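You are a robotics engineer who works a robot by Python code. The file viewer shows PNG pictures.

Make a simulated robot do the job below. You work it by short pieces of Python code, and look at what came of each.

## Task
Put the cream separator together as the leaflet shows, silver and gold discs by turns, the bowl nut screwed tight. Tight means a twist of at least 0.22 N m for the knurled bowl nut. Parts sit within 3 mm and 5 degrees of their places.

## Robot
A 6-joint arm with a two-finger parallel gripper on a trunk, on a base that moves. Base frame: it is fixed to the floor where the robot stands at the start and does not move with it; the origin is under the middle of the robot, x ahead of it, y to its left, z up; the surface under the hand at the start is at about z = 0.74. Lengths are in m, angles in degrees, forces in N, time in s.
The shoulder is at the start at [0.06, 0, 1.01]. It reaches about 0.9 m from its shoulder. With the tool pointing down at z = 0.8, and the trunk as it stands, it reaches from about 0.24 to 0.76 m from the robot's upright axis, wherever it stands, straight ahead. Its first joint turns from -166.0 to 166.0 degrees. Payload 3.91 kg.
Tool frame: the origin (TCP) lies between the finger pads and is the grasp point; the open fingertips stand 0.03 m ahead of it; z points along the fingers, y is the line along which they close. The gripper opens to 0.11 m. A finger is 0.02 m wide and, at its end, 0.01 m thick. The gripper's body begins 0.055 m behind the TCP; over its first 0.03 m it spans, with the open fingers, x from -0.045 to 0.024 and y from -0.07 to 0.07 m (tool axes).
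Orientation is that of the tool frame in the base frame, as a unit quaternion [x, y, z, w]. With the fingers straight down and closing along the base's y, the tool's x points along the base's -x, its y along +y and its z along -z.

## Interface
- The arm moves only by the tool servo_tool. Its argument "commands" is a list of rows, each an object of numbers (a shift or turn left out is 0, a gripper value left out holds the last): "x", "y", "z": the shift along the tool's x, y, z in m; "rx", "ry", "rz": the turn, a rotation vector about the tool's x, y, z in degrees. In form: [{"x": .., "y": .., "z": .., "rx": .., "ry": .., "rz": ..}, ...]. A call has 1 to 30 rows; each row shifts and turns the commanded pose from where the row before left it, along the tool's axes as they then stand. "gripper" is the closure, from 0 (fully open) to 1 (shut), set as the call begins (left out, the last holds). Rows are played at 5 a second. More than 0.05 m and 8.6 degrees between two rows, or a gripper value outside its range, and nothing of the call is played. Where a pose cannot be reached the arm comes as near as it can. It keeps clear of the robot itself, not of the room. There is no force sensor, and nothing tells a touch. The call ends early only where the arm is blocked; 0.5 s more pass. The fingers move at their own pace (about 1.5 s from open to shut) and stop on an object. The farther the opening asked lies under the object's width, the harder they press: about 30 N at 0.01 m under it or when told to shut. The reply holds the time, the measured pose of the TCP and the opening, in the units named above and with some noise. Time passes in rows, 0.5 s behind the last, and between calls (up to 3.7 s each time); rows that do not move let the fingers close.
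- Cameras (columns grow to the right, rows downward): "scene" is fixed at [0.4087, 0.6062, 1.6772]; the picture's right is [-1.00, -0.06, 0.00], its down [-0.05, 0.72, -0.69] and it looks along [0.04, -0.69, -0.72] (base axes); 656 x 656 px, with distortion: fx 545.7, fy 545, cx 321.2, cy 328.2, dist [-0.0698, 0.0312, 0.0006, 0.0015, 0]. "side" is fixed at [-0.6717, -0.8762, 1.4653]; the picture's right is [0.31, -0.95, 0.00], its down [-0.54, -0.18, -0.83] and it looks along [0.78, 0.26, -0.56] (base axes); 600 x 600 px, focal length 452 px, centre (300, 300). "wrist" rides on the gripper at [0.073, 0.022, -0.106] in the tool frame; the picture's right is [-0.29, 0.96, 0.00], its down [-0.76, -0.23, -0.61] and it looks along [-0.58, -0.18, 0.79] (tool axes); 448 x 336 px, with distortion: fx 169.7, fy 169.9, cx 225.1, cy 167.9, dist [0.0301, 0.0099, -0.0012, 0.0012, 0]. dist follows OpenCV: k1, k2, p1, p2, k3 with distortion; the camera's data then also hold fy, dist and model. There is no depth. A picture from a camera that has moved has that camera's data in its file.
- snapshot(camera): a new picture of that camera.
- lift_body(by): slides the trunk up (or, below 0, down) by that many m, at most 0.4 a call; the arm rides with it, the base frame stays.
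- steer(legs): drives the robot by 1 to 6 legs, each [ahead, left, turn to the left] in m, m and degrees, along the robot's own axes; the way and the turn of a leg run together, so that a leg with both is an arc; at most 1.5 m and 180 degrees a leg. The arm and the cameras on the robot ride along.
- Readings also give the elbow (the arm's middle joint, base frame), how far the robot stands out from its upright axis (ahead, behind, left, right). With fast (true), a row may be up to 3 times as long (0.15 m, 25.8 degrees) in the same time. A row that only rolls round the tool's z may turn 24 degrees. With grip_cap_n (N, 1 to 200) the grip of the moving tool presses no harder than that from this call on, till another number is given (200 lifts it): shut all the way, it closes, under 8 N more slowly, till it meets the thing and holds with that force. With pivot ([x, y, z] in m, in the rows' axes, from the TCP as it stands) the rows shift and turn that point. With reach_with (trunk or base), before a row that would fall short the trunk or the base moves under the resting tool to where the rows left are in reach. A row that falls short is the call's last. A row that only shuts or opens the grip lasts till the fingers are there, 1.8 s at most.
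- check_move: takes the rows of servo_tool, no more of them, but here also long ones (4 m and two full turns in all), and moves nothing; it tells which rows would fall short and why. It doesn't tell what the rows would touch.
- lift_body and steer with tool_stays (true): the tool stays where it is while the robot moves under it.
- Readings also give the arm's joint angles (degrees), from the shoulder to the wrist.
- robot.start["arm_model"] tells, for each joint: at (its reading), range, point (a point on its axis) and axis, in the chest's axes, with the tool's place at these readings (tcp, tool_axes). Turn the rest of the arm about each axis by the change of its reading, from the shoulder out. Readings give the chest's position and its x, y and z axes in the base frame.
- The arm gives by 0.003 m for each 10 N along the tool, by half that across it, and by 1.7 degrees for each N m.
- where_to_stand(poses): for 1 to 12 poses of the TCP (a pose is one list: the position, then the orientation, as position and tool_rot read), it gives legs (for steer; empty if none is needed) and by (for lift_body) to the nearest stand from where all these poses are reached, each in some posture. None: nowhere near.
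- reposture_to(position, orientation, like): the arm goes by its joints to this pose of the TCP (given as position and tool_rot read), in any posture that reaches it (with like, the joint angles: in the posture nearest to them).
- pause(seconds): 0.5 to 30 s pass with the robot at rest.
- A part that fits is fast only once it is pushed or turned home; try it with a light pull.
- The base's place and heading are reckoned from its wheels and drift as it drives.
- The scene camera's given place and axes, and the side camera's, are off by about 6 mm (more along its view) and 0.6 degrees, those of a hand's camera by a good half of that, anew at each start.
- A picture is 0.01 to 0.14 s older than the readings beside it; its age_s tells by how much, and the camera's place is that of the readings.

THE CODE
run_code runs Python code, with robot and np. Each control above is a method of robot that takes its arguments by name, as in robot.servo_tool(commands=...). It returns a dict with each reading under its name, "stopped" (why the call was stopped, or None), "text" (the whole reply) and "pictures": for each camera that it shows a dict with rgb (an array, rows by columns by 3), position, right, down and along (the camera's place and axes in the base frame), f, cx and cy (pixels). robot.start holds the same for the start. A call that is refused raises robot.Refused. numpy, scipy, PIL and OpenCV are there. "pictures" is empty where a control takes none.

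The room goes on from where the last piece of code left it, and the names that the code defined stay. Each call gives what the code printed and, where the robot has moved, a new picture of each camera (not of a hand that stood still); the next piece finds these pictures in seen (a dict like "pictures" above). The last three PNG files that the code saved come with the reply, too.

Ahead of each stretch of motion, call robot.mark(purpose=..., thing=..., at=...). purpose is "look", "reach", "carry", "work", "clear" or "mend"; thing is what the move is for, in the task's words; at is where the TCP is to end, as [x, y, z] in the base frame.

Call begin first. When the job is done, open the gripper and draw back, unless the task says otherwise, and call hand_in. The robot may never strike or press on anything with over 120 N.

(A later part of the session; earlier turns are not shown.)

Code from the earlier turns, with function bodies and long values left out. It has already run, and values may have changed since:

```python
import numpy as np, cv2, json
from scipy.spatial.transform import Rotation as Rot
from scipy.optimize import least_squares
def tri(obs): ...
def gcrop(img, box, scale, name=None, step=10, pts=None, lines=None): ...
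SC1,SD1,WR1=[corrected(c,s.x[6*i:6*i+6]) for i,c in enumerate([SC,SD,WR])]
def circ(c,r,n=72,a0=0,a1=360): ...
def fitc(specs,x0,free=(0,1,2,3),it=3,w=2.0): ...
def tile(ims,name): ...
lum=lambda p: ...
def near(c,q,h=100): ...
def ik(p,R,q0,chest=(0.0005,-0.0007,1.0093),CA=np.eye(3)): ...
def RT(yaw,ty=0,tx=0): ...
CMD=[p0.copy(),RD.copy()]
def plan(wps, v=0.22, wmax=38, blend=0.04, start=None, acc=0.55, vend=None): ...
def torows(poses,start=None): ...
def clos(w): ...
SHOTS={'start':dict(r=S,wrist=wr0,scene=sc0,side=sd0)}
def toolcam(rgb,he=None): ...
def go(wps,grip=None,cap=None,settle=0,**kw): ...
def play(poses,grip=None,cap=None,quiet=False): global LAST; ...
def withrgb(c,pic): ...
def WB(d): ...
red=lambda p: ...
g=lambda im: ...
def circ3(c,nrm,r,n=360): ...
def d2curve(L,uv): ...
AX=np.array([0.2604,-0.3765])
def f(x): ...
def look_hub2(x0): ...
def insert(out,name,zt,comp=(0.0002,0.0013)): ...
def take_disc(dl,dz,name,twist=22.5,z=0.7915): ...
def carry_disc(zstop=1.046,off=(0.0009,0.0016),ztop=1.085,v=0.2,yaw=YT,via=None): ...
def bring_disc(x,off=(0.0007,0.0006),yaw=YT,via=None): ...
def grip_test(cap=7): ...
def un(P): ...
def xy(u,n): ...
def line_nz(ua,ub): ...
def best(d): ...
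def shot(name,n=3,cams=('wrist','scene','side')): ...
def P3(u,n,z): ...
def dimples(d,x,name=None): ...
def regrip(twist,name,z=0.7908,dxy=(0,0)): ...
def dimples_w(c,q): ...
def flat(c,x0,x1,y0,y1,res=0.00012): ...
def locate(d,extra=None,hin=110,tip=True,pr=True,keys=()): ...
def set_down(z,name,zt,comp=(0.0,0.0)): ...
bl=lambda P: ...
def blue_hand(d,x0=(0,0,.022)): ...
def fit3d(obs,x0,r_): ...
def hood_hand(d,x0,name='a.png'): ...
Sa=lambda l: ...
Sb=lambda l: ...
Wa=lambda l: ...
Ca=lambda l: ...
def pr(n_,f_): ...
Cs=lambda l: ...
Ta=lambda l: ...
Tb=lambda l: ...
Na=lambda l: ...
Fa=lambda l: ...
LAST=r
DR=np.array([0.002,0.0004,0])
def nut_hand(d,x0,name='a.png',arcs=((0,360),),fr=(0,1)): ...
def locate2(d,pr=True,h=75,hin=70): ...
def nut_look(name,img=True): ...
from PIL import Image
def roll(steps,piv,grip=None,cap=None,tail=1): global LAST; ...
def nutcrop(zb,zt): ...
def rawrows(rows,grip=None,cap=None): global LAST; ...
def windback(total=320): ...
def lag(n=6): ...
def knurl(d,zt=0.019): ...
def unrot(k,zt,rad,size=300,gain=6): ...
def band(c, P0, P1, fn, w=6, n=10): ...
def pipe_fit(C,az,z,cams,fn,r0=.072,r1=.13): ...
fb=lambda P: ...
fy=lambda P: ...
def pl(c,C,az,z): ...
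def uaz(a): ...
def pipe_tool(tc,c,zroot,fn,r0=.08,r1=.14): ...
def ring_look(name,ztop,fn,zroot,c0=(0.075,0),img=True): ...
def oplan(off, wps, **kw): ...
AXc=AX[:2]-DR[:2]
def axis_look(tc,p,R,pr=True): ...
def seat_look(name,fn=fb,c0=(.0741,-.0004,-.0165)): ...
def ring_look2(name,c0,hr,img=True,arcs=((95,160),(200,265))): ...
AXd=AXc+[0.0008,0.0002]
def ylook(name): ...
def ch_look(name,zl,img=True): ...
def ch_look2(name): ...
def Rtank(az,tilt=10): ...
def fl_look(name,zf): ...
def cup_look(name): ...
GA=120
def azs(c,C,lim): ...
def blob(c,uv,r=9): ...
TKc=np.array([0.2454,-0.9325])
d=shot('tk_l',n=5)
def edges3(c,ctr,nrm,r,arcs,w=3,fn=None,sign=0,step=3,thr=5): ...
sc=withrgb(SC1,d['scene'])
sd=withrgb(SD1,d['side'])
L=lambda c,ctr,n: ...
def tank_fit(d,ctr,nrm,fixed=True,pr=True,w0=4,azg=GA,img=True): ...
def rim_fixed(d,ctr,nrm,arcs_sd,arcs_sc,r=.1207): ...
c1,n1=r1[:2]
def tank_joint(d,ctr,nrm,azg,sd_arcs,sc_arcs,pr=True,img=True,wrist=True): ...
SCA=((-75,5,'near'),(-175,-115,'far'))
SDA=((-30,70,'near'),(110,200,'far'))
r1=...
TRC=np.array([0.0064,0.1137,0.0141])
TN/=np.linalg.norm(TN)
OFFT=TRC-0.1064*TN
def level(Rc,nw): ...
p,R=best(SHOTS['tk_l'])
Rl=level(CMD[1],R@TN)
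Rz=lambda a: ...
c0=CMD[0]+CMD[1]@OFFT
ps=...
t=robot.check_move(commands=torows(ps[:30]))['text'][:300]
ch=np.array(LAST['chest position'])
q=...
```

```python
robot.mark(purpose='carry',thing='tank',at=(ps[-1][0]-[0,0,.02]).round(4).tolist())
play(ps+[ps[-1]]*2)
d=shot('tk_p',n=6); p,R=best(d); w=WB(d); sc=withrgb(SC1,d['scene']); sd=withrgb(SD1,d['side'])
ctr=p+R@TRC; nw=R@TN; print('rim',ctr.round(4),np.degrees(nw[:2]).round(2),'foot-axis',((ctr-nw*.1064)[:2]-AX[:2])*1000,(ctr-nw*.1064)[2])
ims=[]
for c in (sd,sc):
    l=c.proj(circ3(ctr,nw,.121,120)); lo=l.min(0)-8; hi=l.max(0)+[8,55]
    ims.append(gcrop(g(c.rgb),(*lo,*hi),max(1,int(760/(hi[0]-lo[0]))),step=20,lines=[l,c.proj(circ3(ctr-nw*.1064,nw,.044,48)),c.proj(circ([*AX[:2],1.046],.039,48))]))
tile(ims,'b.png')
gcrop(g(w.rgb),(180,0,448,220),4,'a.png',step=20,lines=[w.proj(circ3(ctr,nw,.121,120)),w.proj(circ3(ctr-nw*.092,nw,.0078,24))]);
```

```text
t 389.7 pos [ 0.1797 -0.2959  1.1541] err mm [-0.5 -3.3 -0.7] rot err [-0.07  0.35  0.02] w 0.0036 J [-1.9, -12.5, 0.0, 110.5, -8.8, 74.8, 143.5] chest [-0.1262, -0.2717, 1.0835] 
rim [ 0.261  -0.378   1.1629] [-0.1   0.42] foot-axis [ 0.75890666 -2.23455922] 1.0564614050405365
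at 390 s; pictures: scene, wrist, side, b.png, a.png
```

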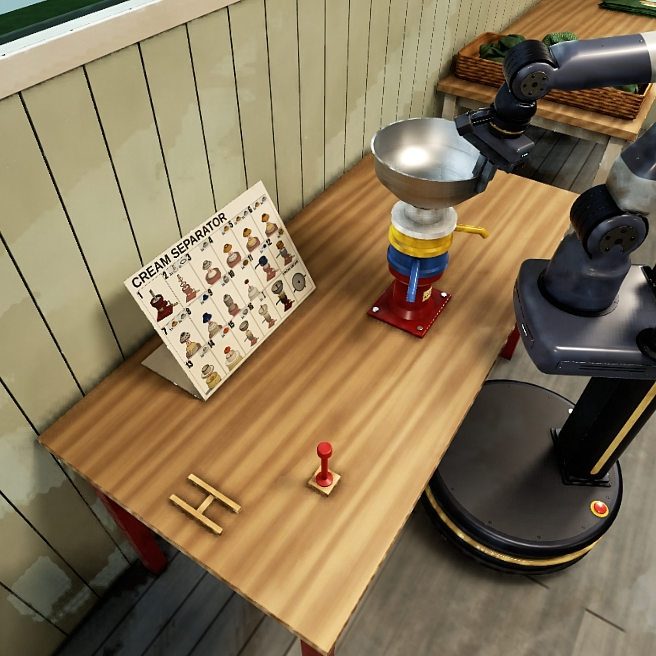

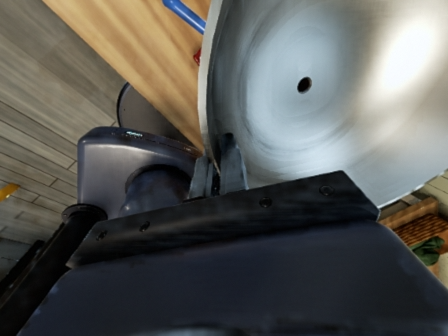

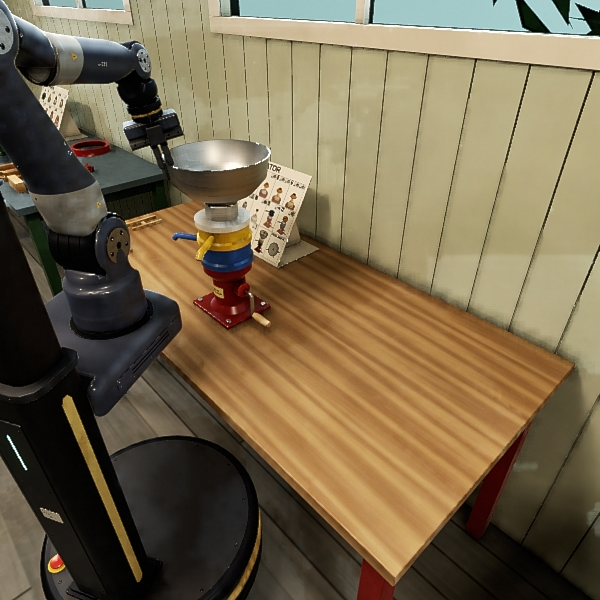

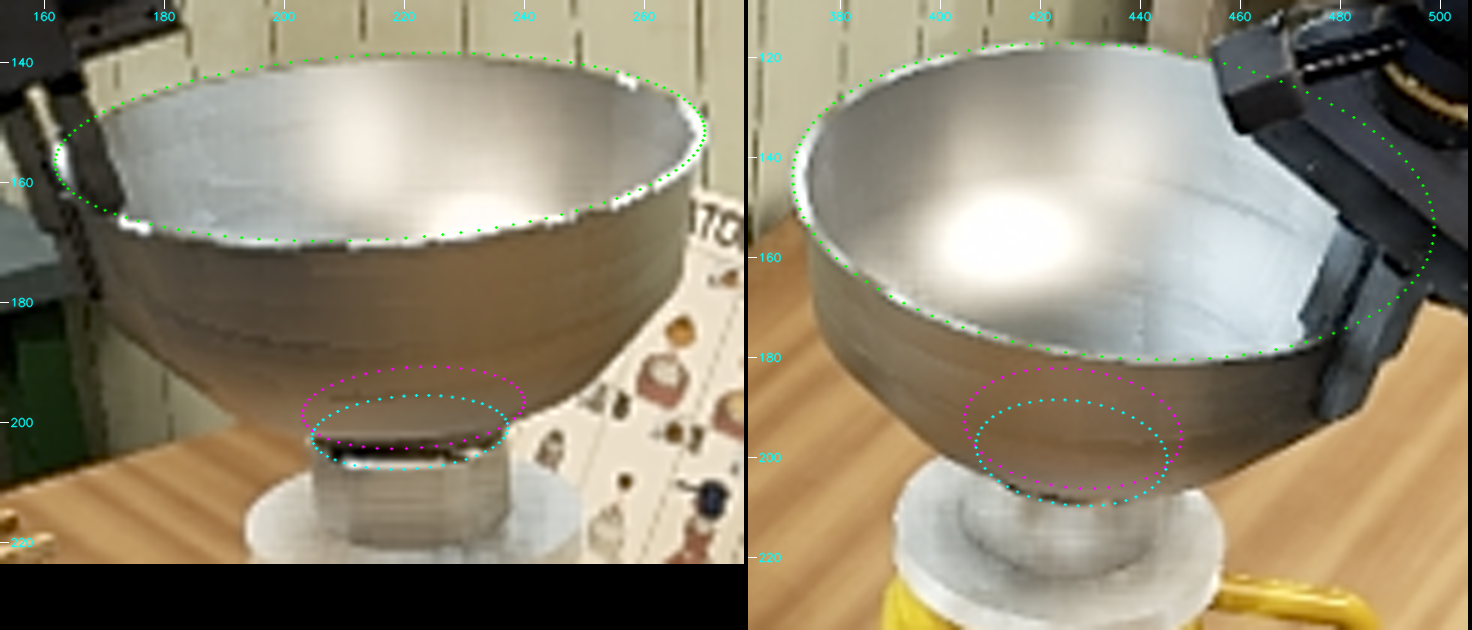

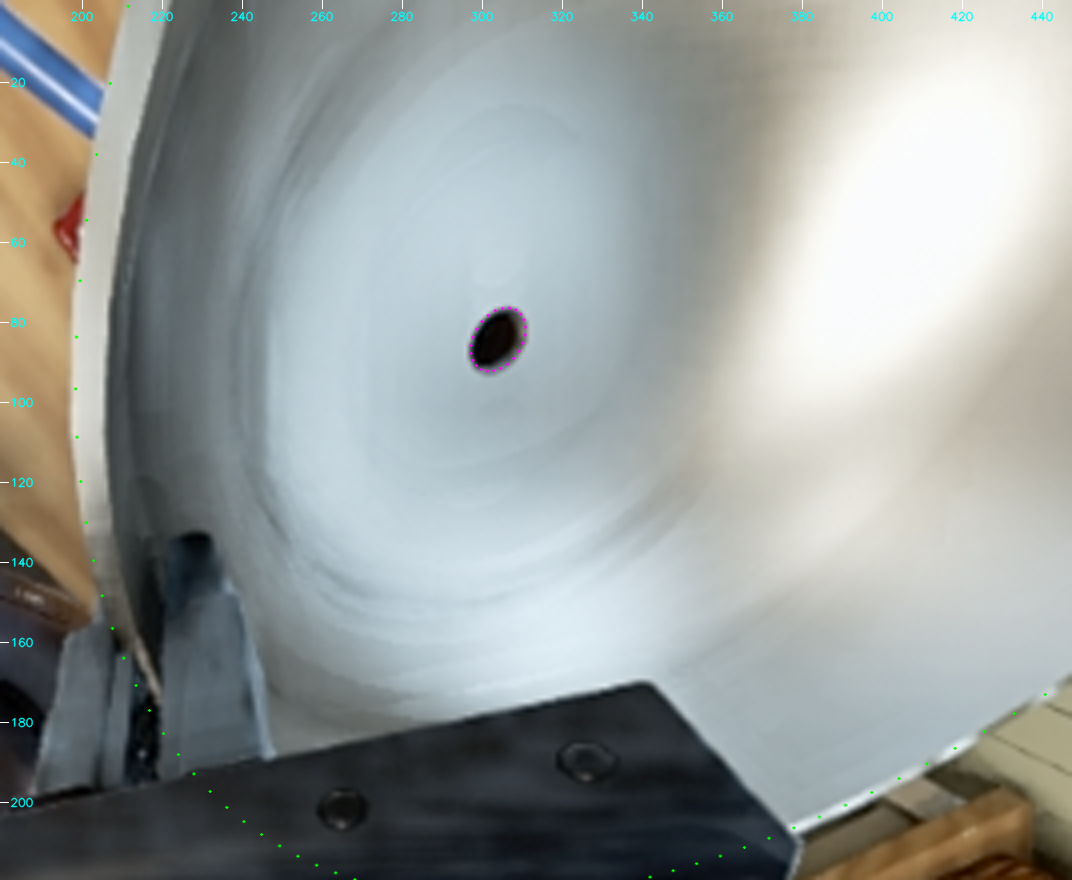

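```python
d=shot('tk_p1',n=14,cams=('wrist','scene','side')); p,R=best(d); sc=withrgb(SC1,d['scene']); sd=withrgb(SD1,d['side'])
Image.fromarray(np.vstack([gcrop(g(g(sd.rgb)),(190,190,252,226),18,step=5),gcrop(g(g(sc.rgb)),(394,195,456,231),18,step=5)])).save('a.png')
r=tank_joint(d,ctr,nw,GA+10,((-30,70,'near'),(110,240,'far')),((-80,15,'near'),(-185,-115,'far')),wrist=False)
print('foot-axis',((r[0]-r[1]*.1064)[:2]-AX[:2])*1000)
lid=fitc([(sd,dict(sign=-1,fn=lambda P:P[:,2],arcs=near(sd,AX,70))),(sc,dict(sign=-1,fn=lambda P:P[:,2],arcs=near(sc,AX,80)))],[*AX[:2],.996,.0689],free=(0,1,2),w=1.5); print('lid bottom',lid[0].round(4),lid[1])
```

```text
n [50, 56, 48, 29] rim [ 0.2596 -0.3769  1.1622] tilt [ 0.05 -0.16] cost 25.0 in tool [0.0061 0.1119 0.0144] [ 0.0075  0.1969 -0.9804]
foot-axis [-0.88576923 -0.05186   ]
lid bottom [ 0.26   -0.3759  0.9961  0.0689] 0.17494852653804044
at 390 s; pictures: a.png, b.png
```

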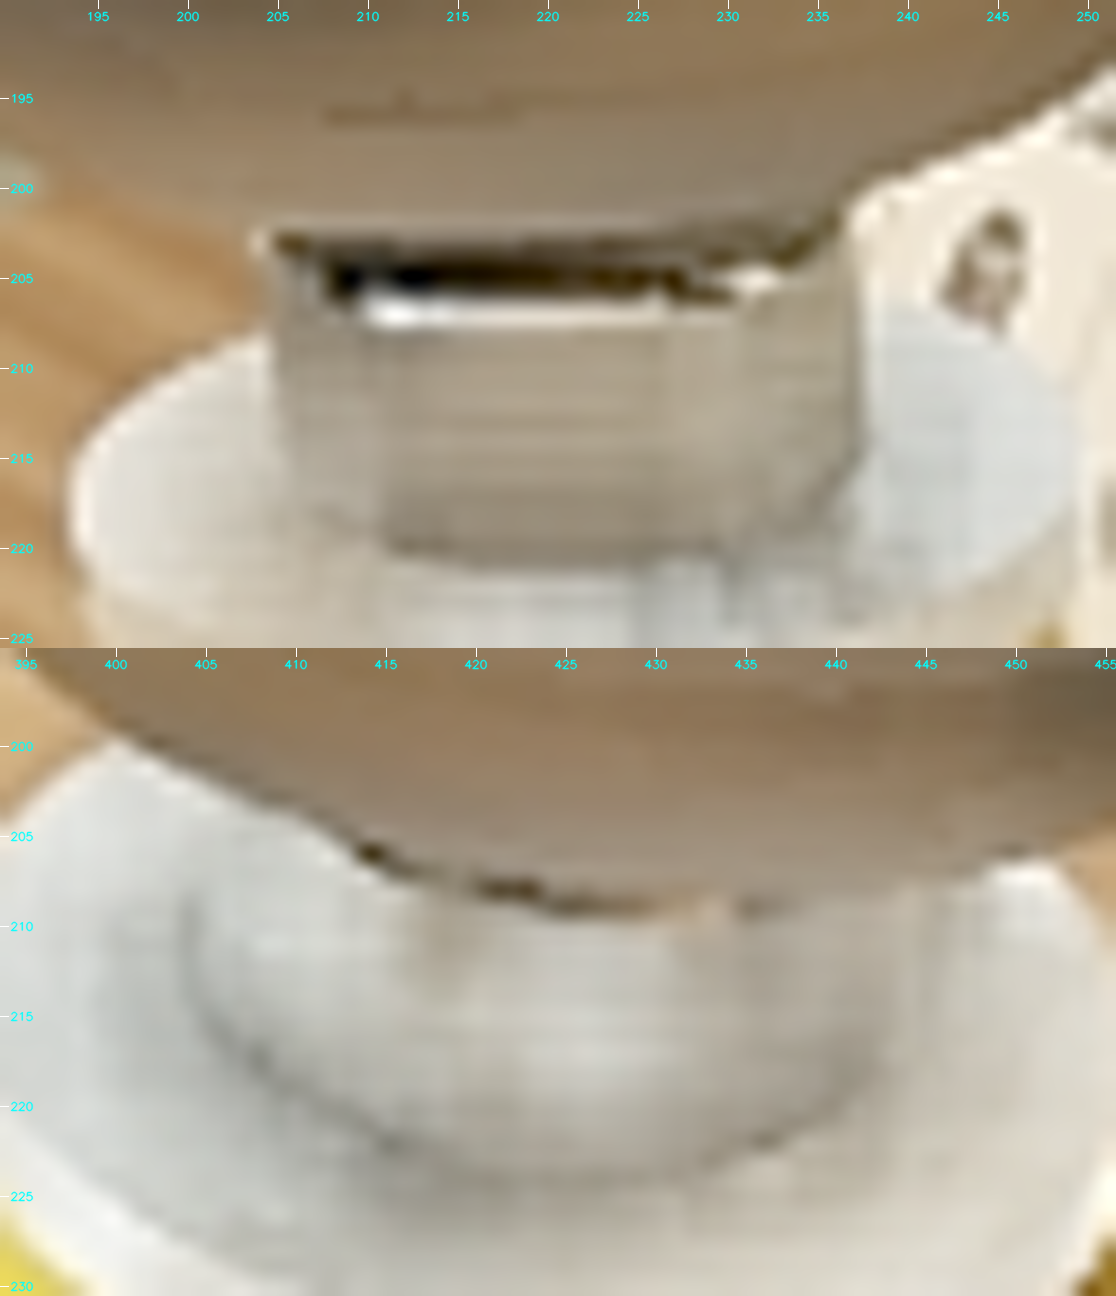

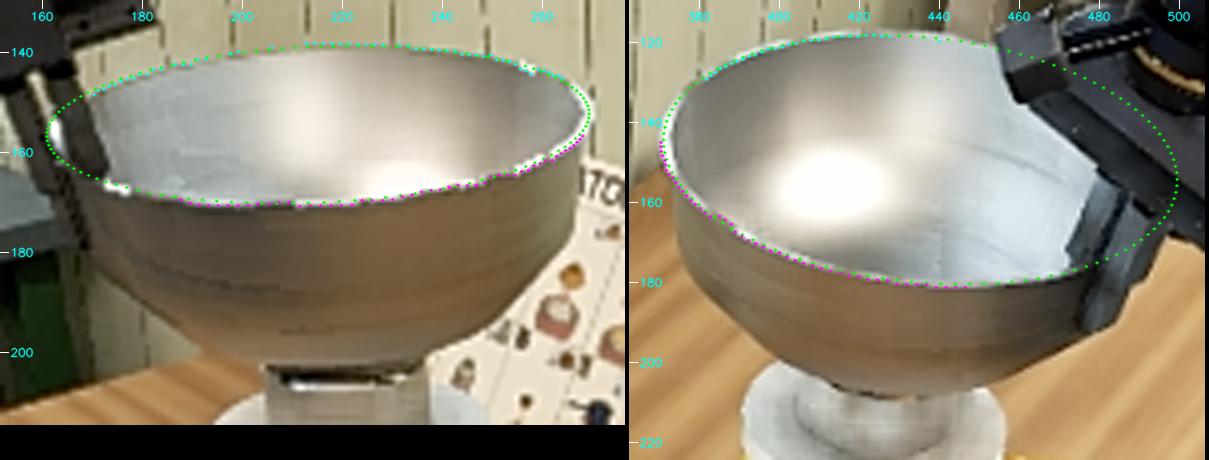

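```python
r=tank_joint(d,ctr,nw,GA+10,((-30,70,'near'),(110,240,'far')),((-80,15,'near'),(-165,-85,'in')),wrist=False,img=False)
print('foot-axis',((r[0]-r[1]*.1064)[:2]-AX[:2])*1000)
r=tank_joint(d,ctr,nw,GA+10,((-30,70,'near'),(110,240,'far')),((-80,15,'near'),(-165,-85,'in')),wrist=True,img=False)
print('foot-axis',((r[0]-r[1]*.1064)[:2]-AX[:2])*1000)
prof=[(.121,0),(.112,.0474),(.0756,.089),(.044,.1064)]
ims=[]
for c,box,s in ((sd,(160,160,275,215),10),(sc,(368,150,500,218),9)):
    ims.append(gcrop(g(c.rgb),box,s,step=10,lines=[c.proj(circ3(r[0]-r[1]*h,r[1],rr,90)) for rr,h in prof]))
W=max(i.shape[1] for i in ims); Image.fromarray(np.vstack([np.pad(i,((0,4),(0,W-i.shape[1]),(0,0))) for i in ims])).save('a.png')
p,R=best(d); print('by pose',(((p+R@OFFT)[:2]-AX[:2])*1000).round(1),np.degrees((R@TN)[:2]).round(2))
```

```text
n [51, 54, 48, 38] rim [ 0.2605 -0.3784  1.1623] tilt [-0.16  0.24] cost 19.0 in tool [0.0058 0.1137 0.0147] [ 0.0092  0.1893 -0.9819]
foot-axis [ 0.43458234 -2.38490513]
n [50, 52, 48, 38, 18, 30] rim [ 0.2604 -0.3778  1.1624] tilt [-0.28  0.29] cost 24.0 in tool [0.0061 0.1131 0.0145] [ 0.0082  0.1873 -0.9823]
foot-axis [ 0.5381898  -1.82622053]
by pose [ 0.8 -2.2] [-0.1   0.42]
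at 390 s; pictures: a.png
```

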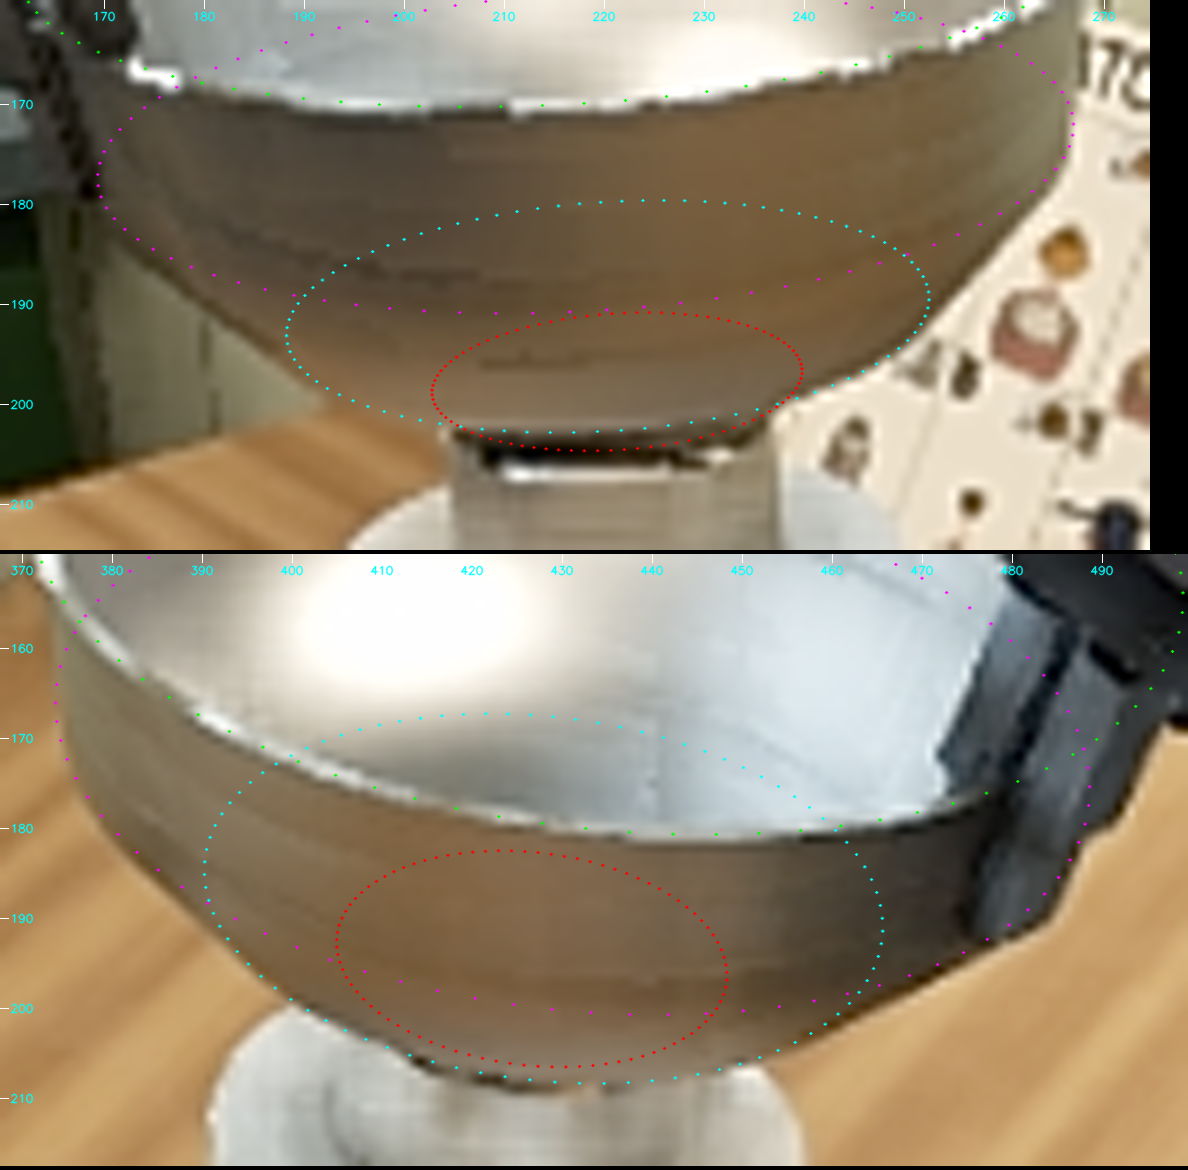

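```python
t1=CMD[0]+[-0.0003,0.0017,0]
go([(t1-[0,0,.004],None),(t1-[0,0,.0075],None)],v=0.02,blend=.002,settle=1)
def tk_look(name):
    d=shot(name,n=6); p,R=best(d); ctr=p+R@TRC; nw=R@TN
    print('by pose',(((p+R@OFFT)[:2]-AX[:2])*1000).round(1),(p+R@OFFT)[2].round(4),np.degrees(nw[:2]).round(2))
    r=tank_joint(d,ctr,nw,GA+10,((-30,70,'near'),(110,240,'far')),((-80,15,'near'),(-165,-85,'in')),wrist=False,img=False)
    print('foot-axis',(((r[0]-r[1]*.1064)[:2]-AX[:2])*1000).round(1),(r[0]-r[1]*.1064)[2].round(4))
    tc=toolcam(d['wrist']['rgb']); print('hole px',blob(tc,(303,85),12)[0].round(1))
    Image.fromarray(gcrop(g(g(d['side']['rgb'])),(190,190,252,226),14,step=5)).save('a.png')
    return d,r
d,r=tk_look('tk_p2')
```

```text
t 390.3 pos [ 0.179  -0.2927  1.1485] err mm [-0.9 -1.8  1.2] rot err [-0.04  0.24  0.03] w 0.0036 J [-2.6, -12.4, 0.0, 111.5, -8.9, 73.7, 144.4] chest [-0.1262, -0.2717, 1.0835] 
by pose [ 0. -0.] 1.0506 [-0.18  0.44]
n [50, 50, 48, 40] rim [ 0.2609 -0.3769  1.1567] tilt [-0.29  0.35] cost 30.9 in tool [0.0062 0.115  0.0147] [ 0.0095  0.1875 -0.9822]
foot-axis [ 1.  -1.1] 1.0503
hole px [303.7  84.6]
at 390 s; pictures: scene, wrist, side, a.png
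```

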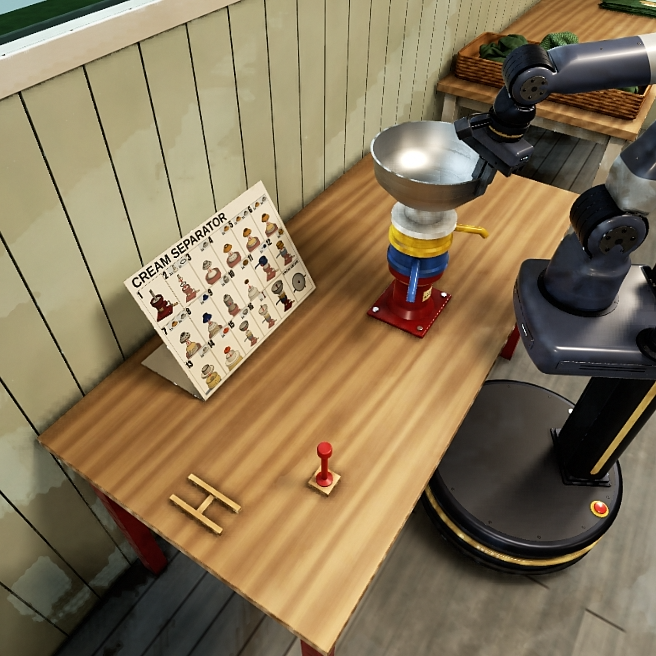

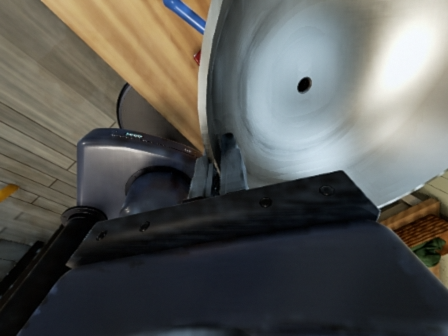

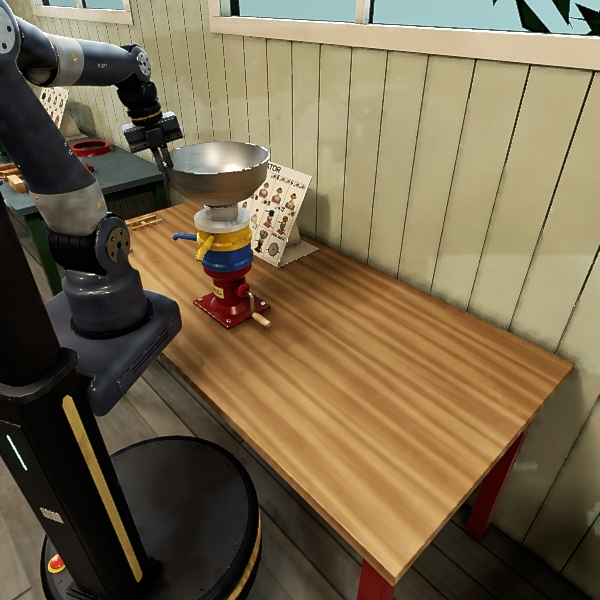

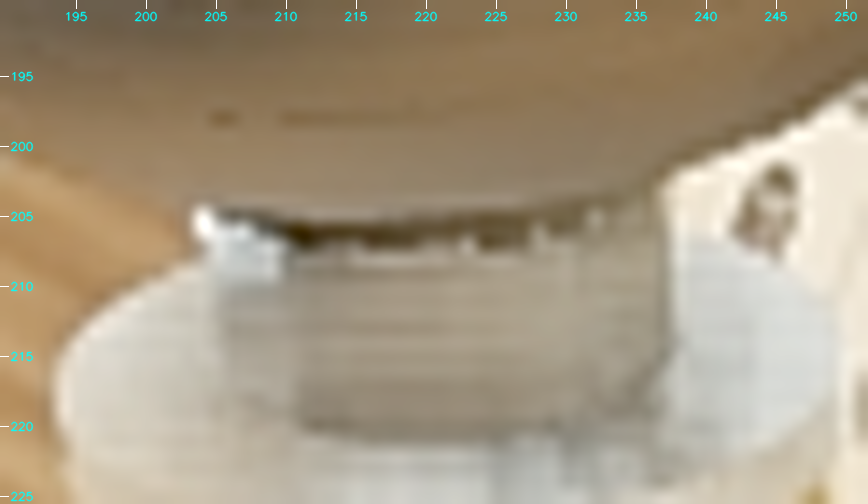

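```python
t1=CMD[0]+[-0.0002,0.0005,-0.009]
go([(t1,None)],v=0.02,settle=1)
d,r=tk_look('tk_p3')
```

```text
t 391.3 pos [ 0.1786 -0.2916  1.1378] err mm [-1.1 -1.2 -0.5] rot err [-0.04  0.24  0.03] w 0.0036 J [-3.0, -12.0, 0.0, 113.0, -9.1, 72.0, 145.0] chest [-0.1262, -0.2717, 1.0835] 
by pose [-0.8  1.3] 1.0411 [-0.16  0.49]
n [51, 60, 48, 41] rim [ 0.2602 -0.3765  1.1474] tilt [0.15 0.27] cost 38.6 in tool [0.0057 0.1159 0.0147] [ 0.0137  0.1939 -0.9809]
foot-axis [-0.4 -0.5] 1.041
hole px [303.7  84.6]
at 391 s; pictures: scene, wrist, side, a.png
```

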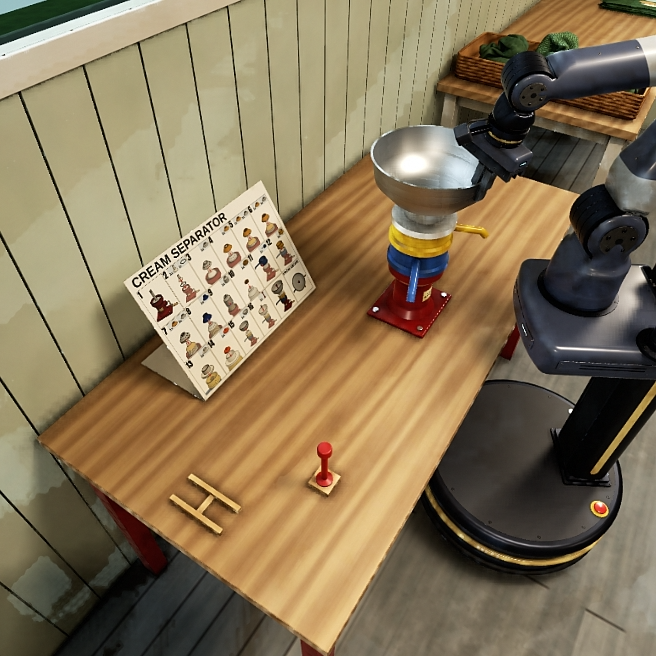

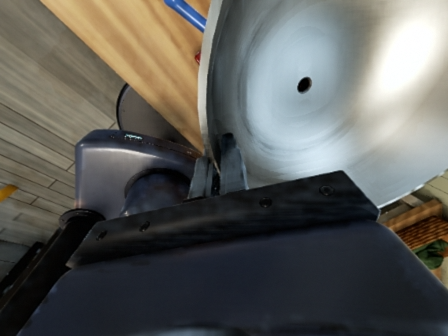

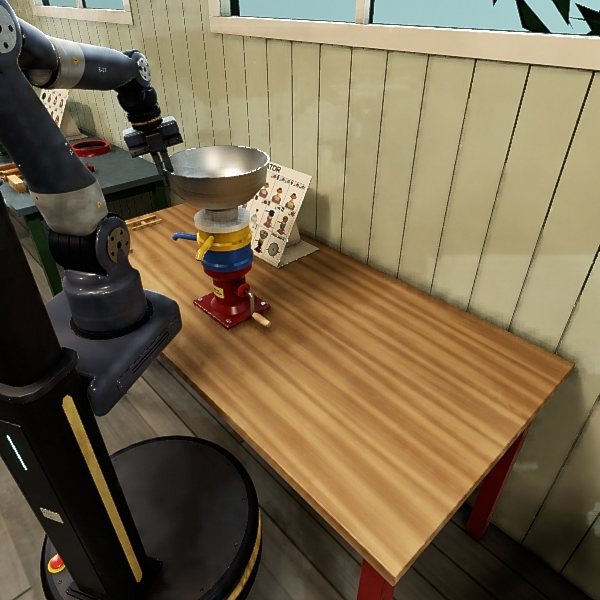

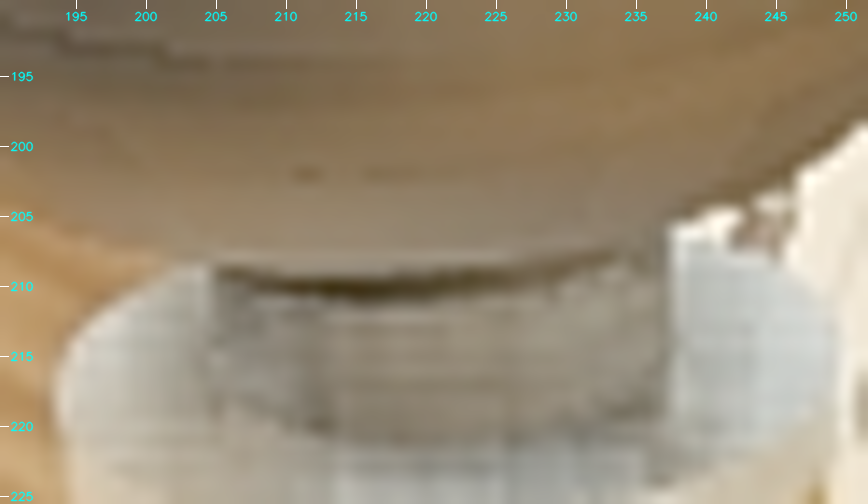

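```python
t1=CMD[0]+[0.0003,-0.0003,-0.0055]
go([(t1,None)],v=0.015,settle=1)
d,r=tk_look('tk_p4')
```

```text
t 391.9 pos [ 0.1781 -0.2908  1.1359] err mm [-1.9 -0.1  3.1] rot err [-0.55 -0.34 -0.19] w 0.0036 J [-3.3, -12.0, 0.0, 113.6, -9.6, 70.9, 145.8] chest [-0.1266, -0.2716, 1.0836] 
by pose [-0.2  0.9] 1.0394 [-0.74  0.85]
n [50, 53, 48, 40] rim [ 0.2605 -0.3757  1.1458] tilt [-0.38  0.6 ] cost 23.1 in tool [0.0066 0.116  0.0146] [ 0.014   0.1947 -0.9808]
foot-axis [ 0.8 -0.3] 1.0394
hole px [303.9  84.7]
at 392 s; pictures: scene, wrist, side, a.png
```

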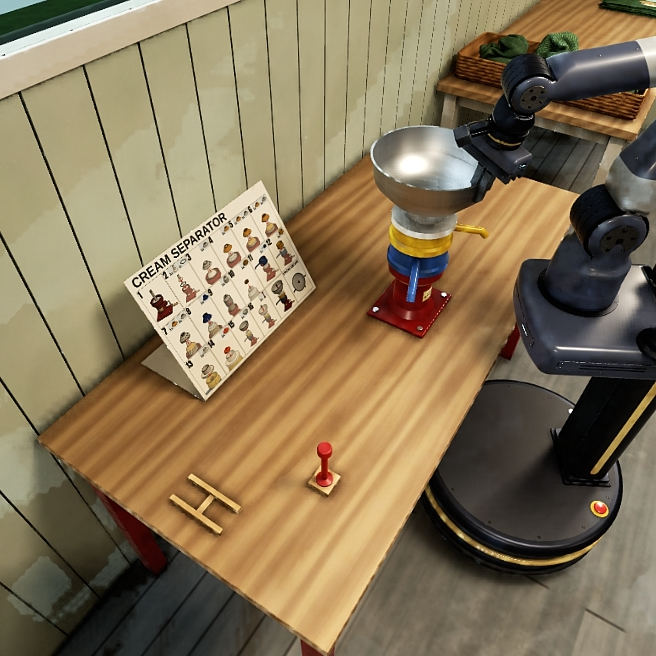

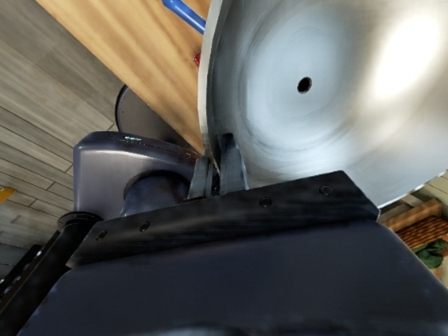

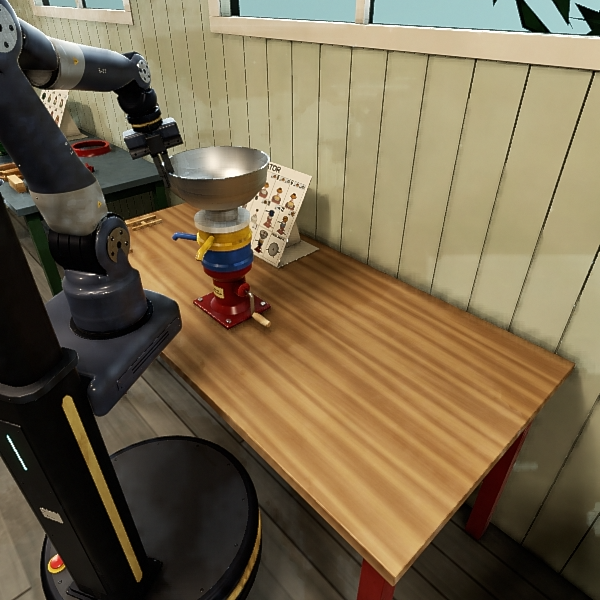

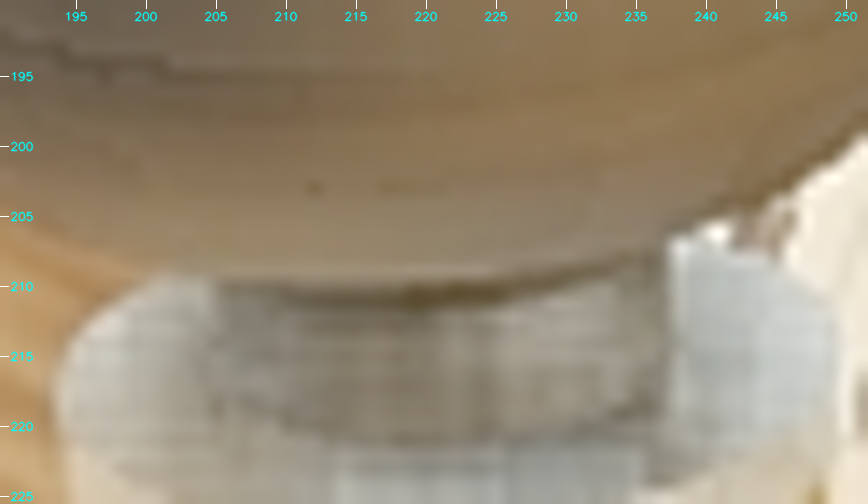

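```python
robot.mark(purpose='clear',thing='tank',at=(CMD[0]-CMD[1][:,2]*.07).round(4).tolist())
play([(CMD[0]+[0,0,.0028],CMD[1])])
rawrows([dict(rz=0.)],grip=clos(0.030))
d,r=tk_look('tk_r')
```

```text
t 392.4 pos [ 0.178  -0.291   1.1364] err mm [-2.  -0.3  0.8] rot err [-0.21  0.05  0.03] w 0.0036 J [-3.2, -12.1, 0.0, 113.3, -9.2, 71.5, 145.3] chest [-0.1262, -0.2717, 1.0834] 
t 393.2 pos [ 0.1785 -0.292   1.1376] err mm [-1.5 -1.3  2. ] rot err [0.4  0.04 0.18] w 0.0296 J [-2.5, -12.0, 0.0, 113.3, -8.6, 71.4, 144.5] chest [-0.1263, -0.2717, 1.0835] 
by pose [-0.4  1.8] 1.0387 [-0.31  0.03]
n [51, 57, 48, 40] rim [ 0.2601 -0.3769  1.1448] tilt [ 0.03 -0.38] cost 46.4 in tool [0.0055 0.1158 0.0148] [ 0.0119  0.1966 -0.9804]
foot-axis [-0.3  0.3] 1.0384
hole px [304.3  84.7]
at 393 s; pictures: scene, wrist, side, a.png
```

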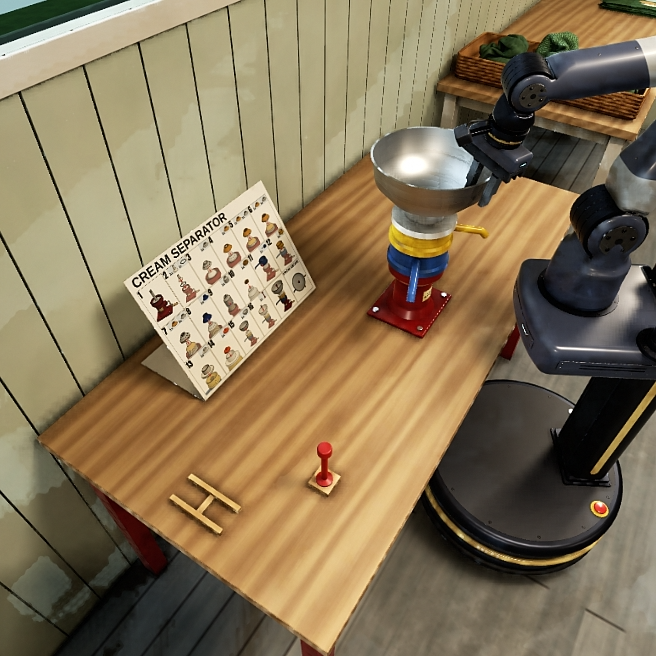

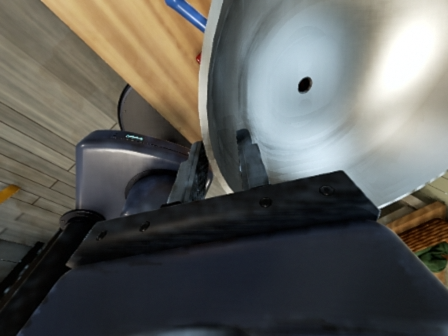

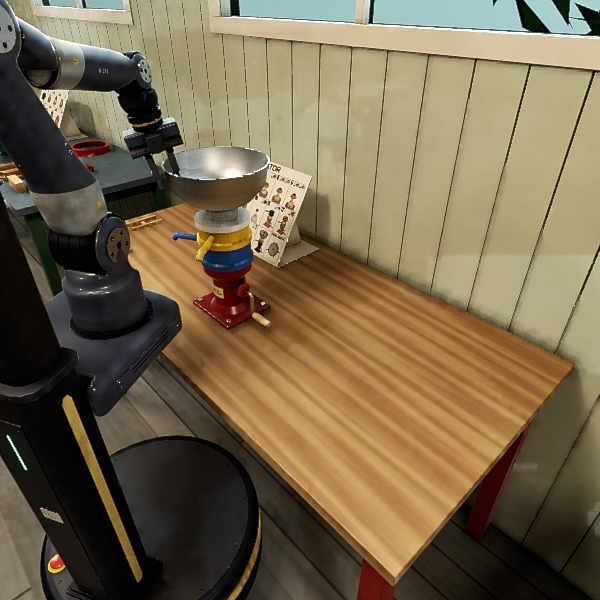

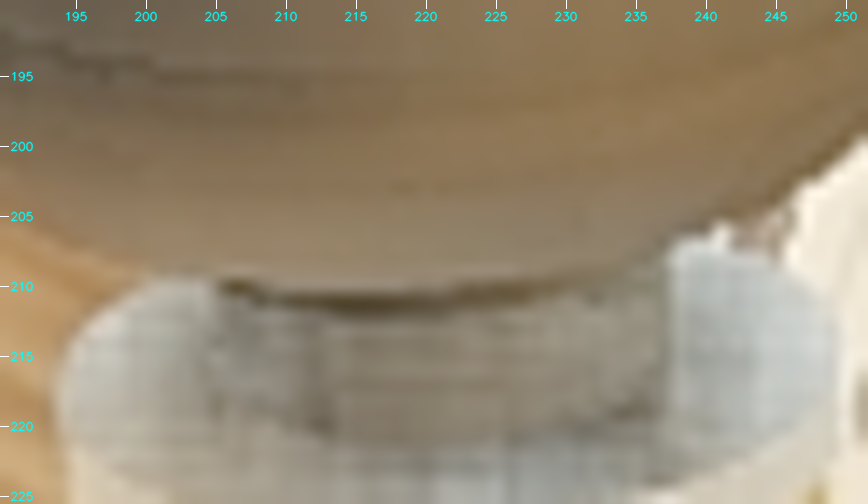

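```python
d=shot('pl0',n=12,cams=('scene','side')); sc=withrgb(SC1,d['scene']); sd=withrgb(SD1,d['side'])
PL=np.array([0.4385,0.108])
ax_=np.array([[*PL,z] for z in np.arange(.74,.871,.01)])
ims=[gcrop(g(sc.rgb),(300,435,348,502),13,step=5,lines=[sc.proj(ax_)])]
cand=[]
for k,dd in SHOTS.items():
    if 'wrist' in dd:
        w=WB(dd); u=w.proj(ax_[[0,-1]]); z=(w.R@(ax_[6]-w.pos))[2]
        if z>0 and np.all((u[:,0]>5)&(u[:,0]<443)&(u[:,1]>5)&(u[:,1]<250)): cand.append((round(float(np.linalg.norm(u[0]-u[1])),1),k,round(float(z),2),u.round(0).tolist()))
cand.sort(reverse=True); print(*cand[:14],sep='\n')
tile(ims,'a.png')
```

```text
(53.7, 'nut_j0', 0.48, [[82.0, 186.0], [44.0, 223.0]])
(53.5, 'nut_h0', 0.48, [[82.0, 185.0], [44.0, 223.0]])
(53.0, 'nut_g0', 0.48, [[84.0, 186.0], [46.0, 223.0]])
(52.8, 'nut_e', 0.48, [[84.0, 185.0], [47.0, 222.0]])
(52.3, 'nut_b', 0.48, [[85.0, 185.0], [48.0, 222.0]])
(52.2, 'nut_c', 0.48, [[85.0, 185.0], [48.0, 222.0]])
(51.6, 'nut_a2', 0.49, [[85.0, 184.0], [49.0, 221.0]])
(51.6, 'nut_a', 0.49, [[85.0, 184.0], [49.0, 221.0]])
(51.6, 'nt_on2', 0.49, [[85.0, 184.0], [49.0, 221.0]])
(51.6, 'nt_on', 0.49, [[85.0, 184.0], [49.0, 220.0]])
(50.2, 'nt_t', 0.49, [[86.0, 182.0], [51.0, 218.0]])
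at 393 s; pictures: a.png
```

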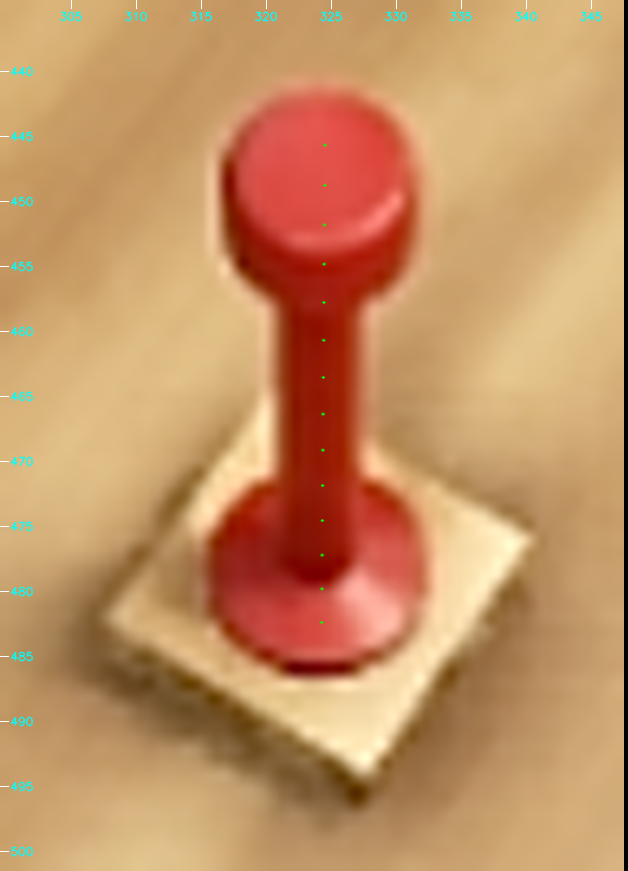

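```python
w=WB(SHOTS['nut_j0'])
A=gcrop(g(w.rgb),(32,170,102,235),11,step=10,lines=[w.proj(ax_)])
wl=WB(SHOTS['bs_p4'])
B=g(flat(wl,-0.215,-0.14,-0.10,-0.02,res=0.00011))
tile([A,B],'a.png')
X,e=tri([(sc,(324.1,447.6)),(w,(46.8,219.6))]); print('head top',X,e)
X2,e=tri([(sc,(323.9,478.7)),(w,(78.5,189.3))]); print('flange',X2,e)
hd=fitc([(sc,dict(sign=-1,fn=red,arcs=((170,370),)))],[*PL,.862,.0115],free=(0,1,3),w=2); print(hd[0],hd[1])
```

```text
head top [0.43957133 0.10637983 0.86111706] [array([-0.2, -0.1]), array([0.2, 0. ])]
flange [0.43886293 0.10878025 0.75552342] [array([0.2, 0. ]), array([-0.1, -0. ])]
[0.43915272 0.10896489 0.862      0.01056209] 0.17167520626276525
at 393 s; pictures: a.png
```

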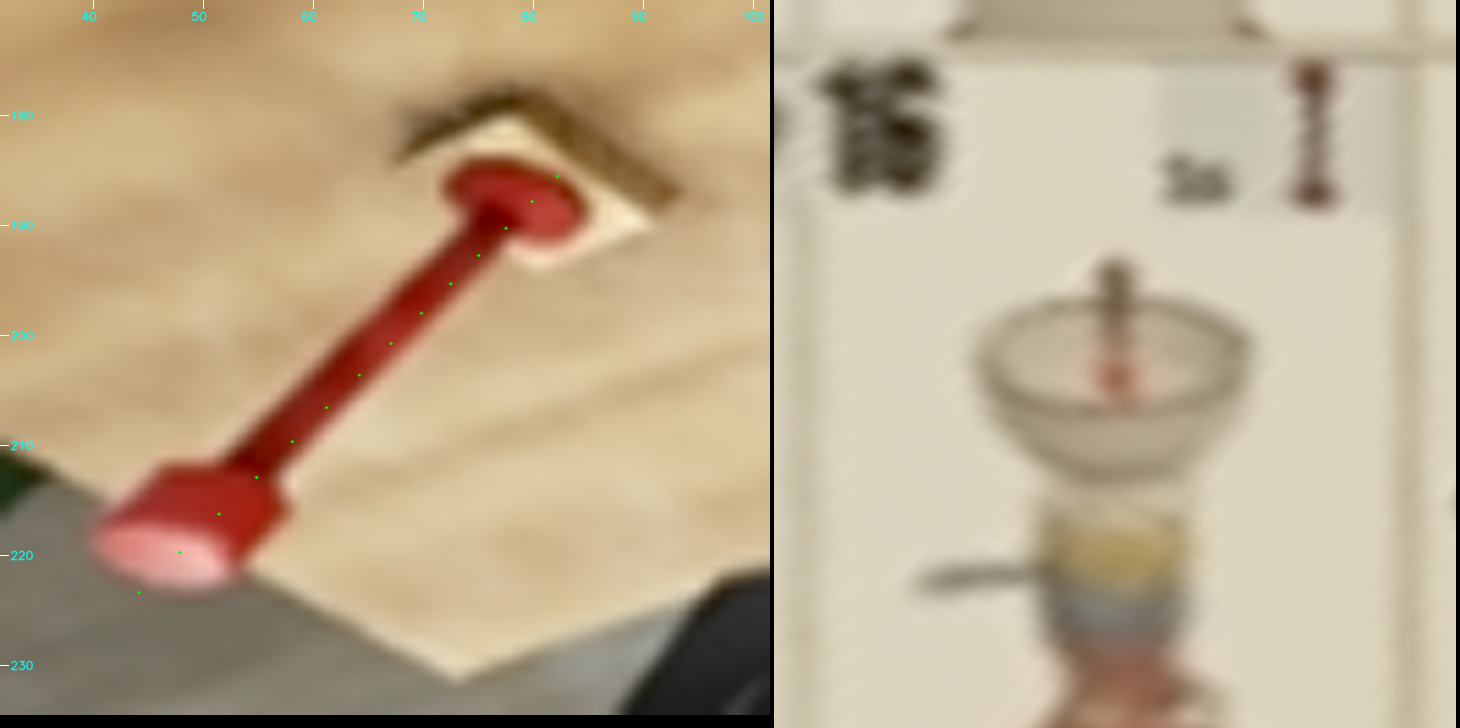

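```python
PL=np.array([0.4391,0.1080]); YP=-100
gP=np.r_[PL-DR[:2],0.866]; hov=gP+[0,0,0.042]
p0=CMD[0].copy(); zt_=CMD[1][:,2].copy()
ps=plan([(p0-zt_*.075,None),(np.array([.27,-.11,1.17]),RT(-120)),(hov+[-.01,-.012,.09],RT(YP)),(hov,RT(YP))],v=0.23,wmax=41,blend=.035,acc=.45)
print(np.array([np.r_[np.linalg.norm(q[:2]-AXc),q[2]] for q,Q in ps]).round(3).tolist())
t=robot.check_move(commands=torows(ps[:30]))['text'][:200]; print(len(ps),t)
if t.startswith('every'):
    robot.mark(purpose='reach',thing='plug',at=gP.round(4).tolist())
    play(ps+[ps[-1]])
    d=shot('pl_h',n=4); p,R=best(d); w=WB(d); tc=toolcam(d['wrist']['rgb']); print(p-CMD[0])
    H=R.T@(np.r_[PL,.861]-p); F=R.T@(np.r_[PL,.752]-p); print(H,F)
    gcrop(g(tc.rgb),(180,70,270,175),9,'a.png',step=10,lines=[tc.proj(circ(H,.012,36)),tc.proj(circ(F,.016,36)),tc.proj(circ(H+[0,0,.018],.012,36))])
```

```text
[[0.12, 1.152], [0.127, 1.186], [0.14, 1.203], [0.164, 1.196], [0.196, 1.187], [0.232, 1.178], [0.269, 1.165], [0.302, 1.143], [0.335, 1.117], [0.369, 1.092], [0.404, 1.067], [0.439, 1.042], [0.475, 1.017], [0.501, 0.985], [0.511, 0.943], [0.515, 0.916], [0.516, 0.908]]
17 every row is in reach
t 397.6 pos [0.4349 0.1078 0.9116] err mm [-2.2  0.2  3.6] rot err [ 0.25  0.06 -0.07] w 0.0296 J [-37.3, 66.2, 0.0, 43.2, 0.4, 70.5, 137.1] chest [-0.1268, -0.2703, 1.0837] 
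[-0.00089885  0.00145763  0.00394777]
[-0.00076466  0.00319698  0.05093517] [-0.00126701  0.00353303  0.15993349]
at 398 s; pictures: scene, wrist, side, a.png
```

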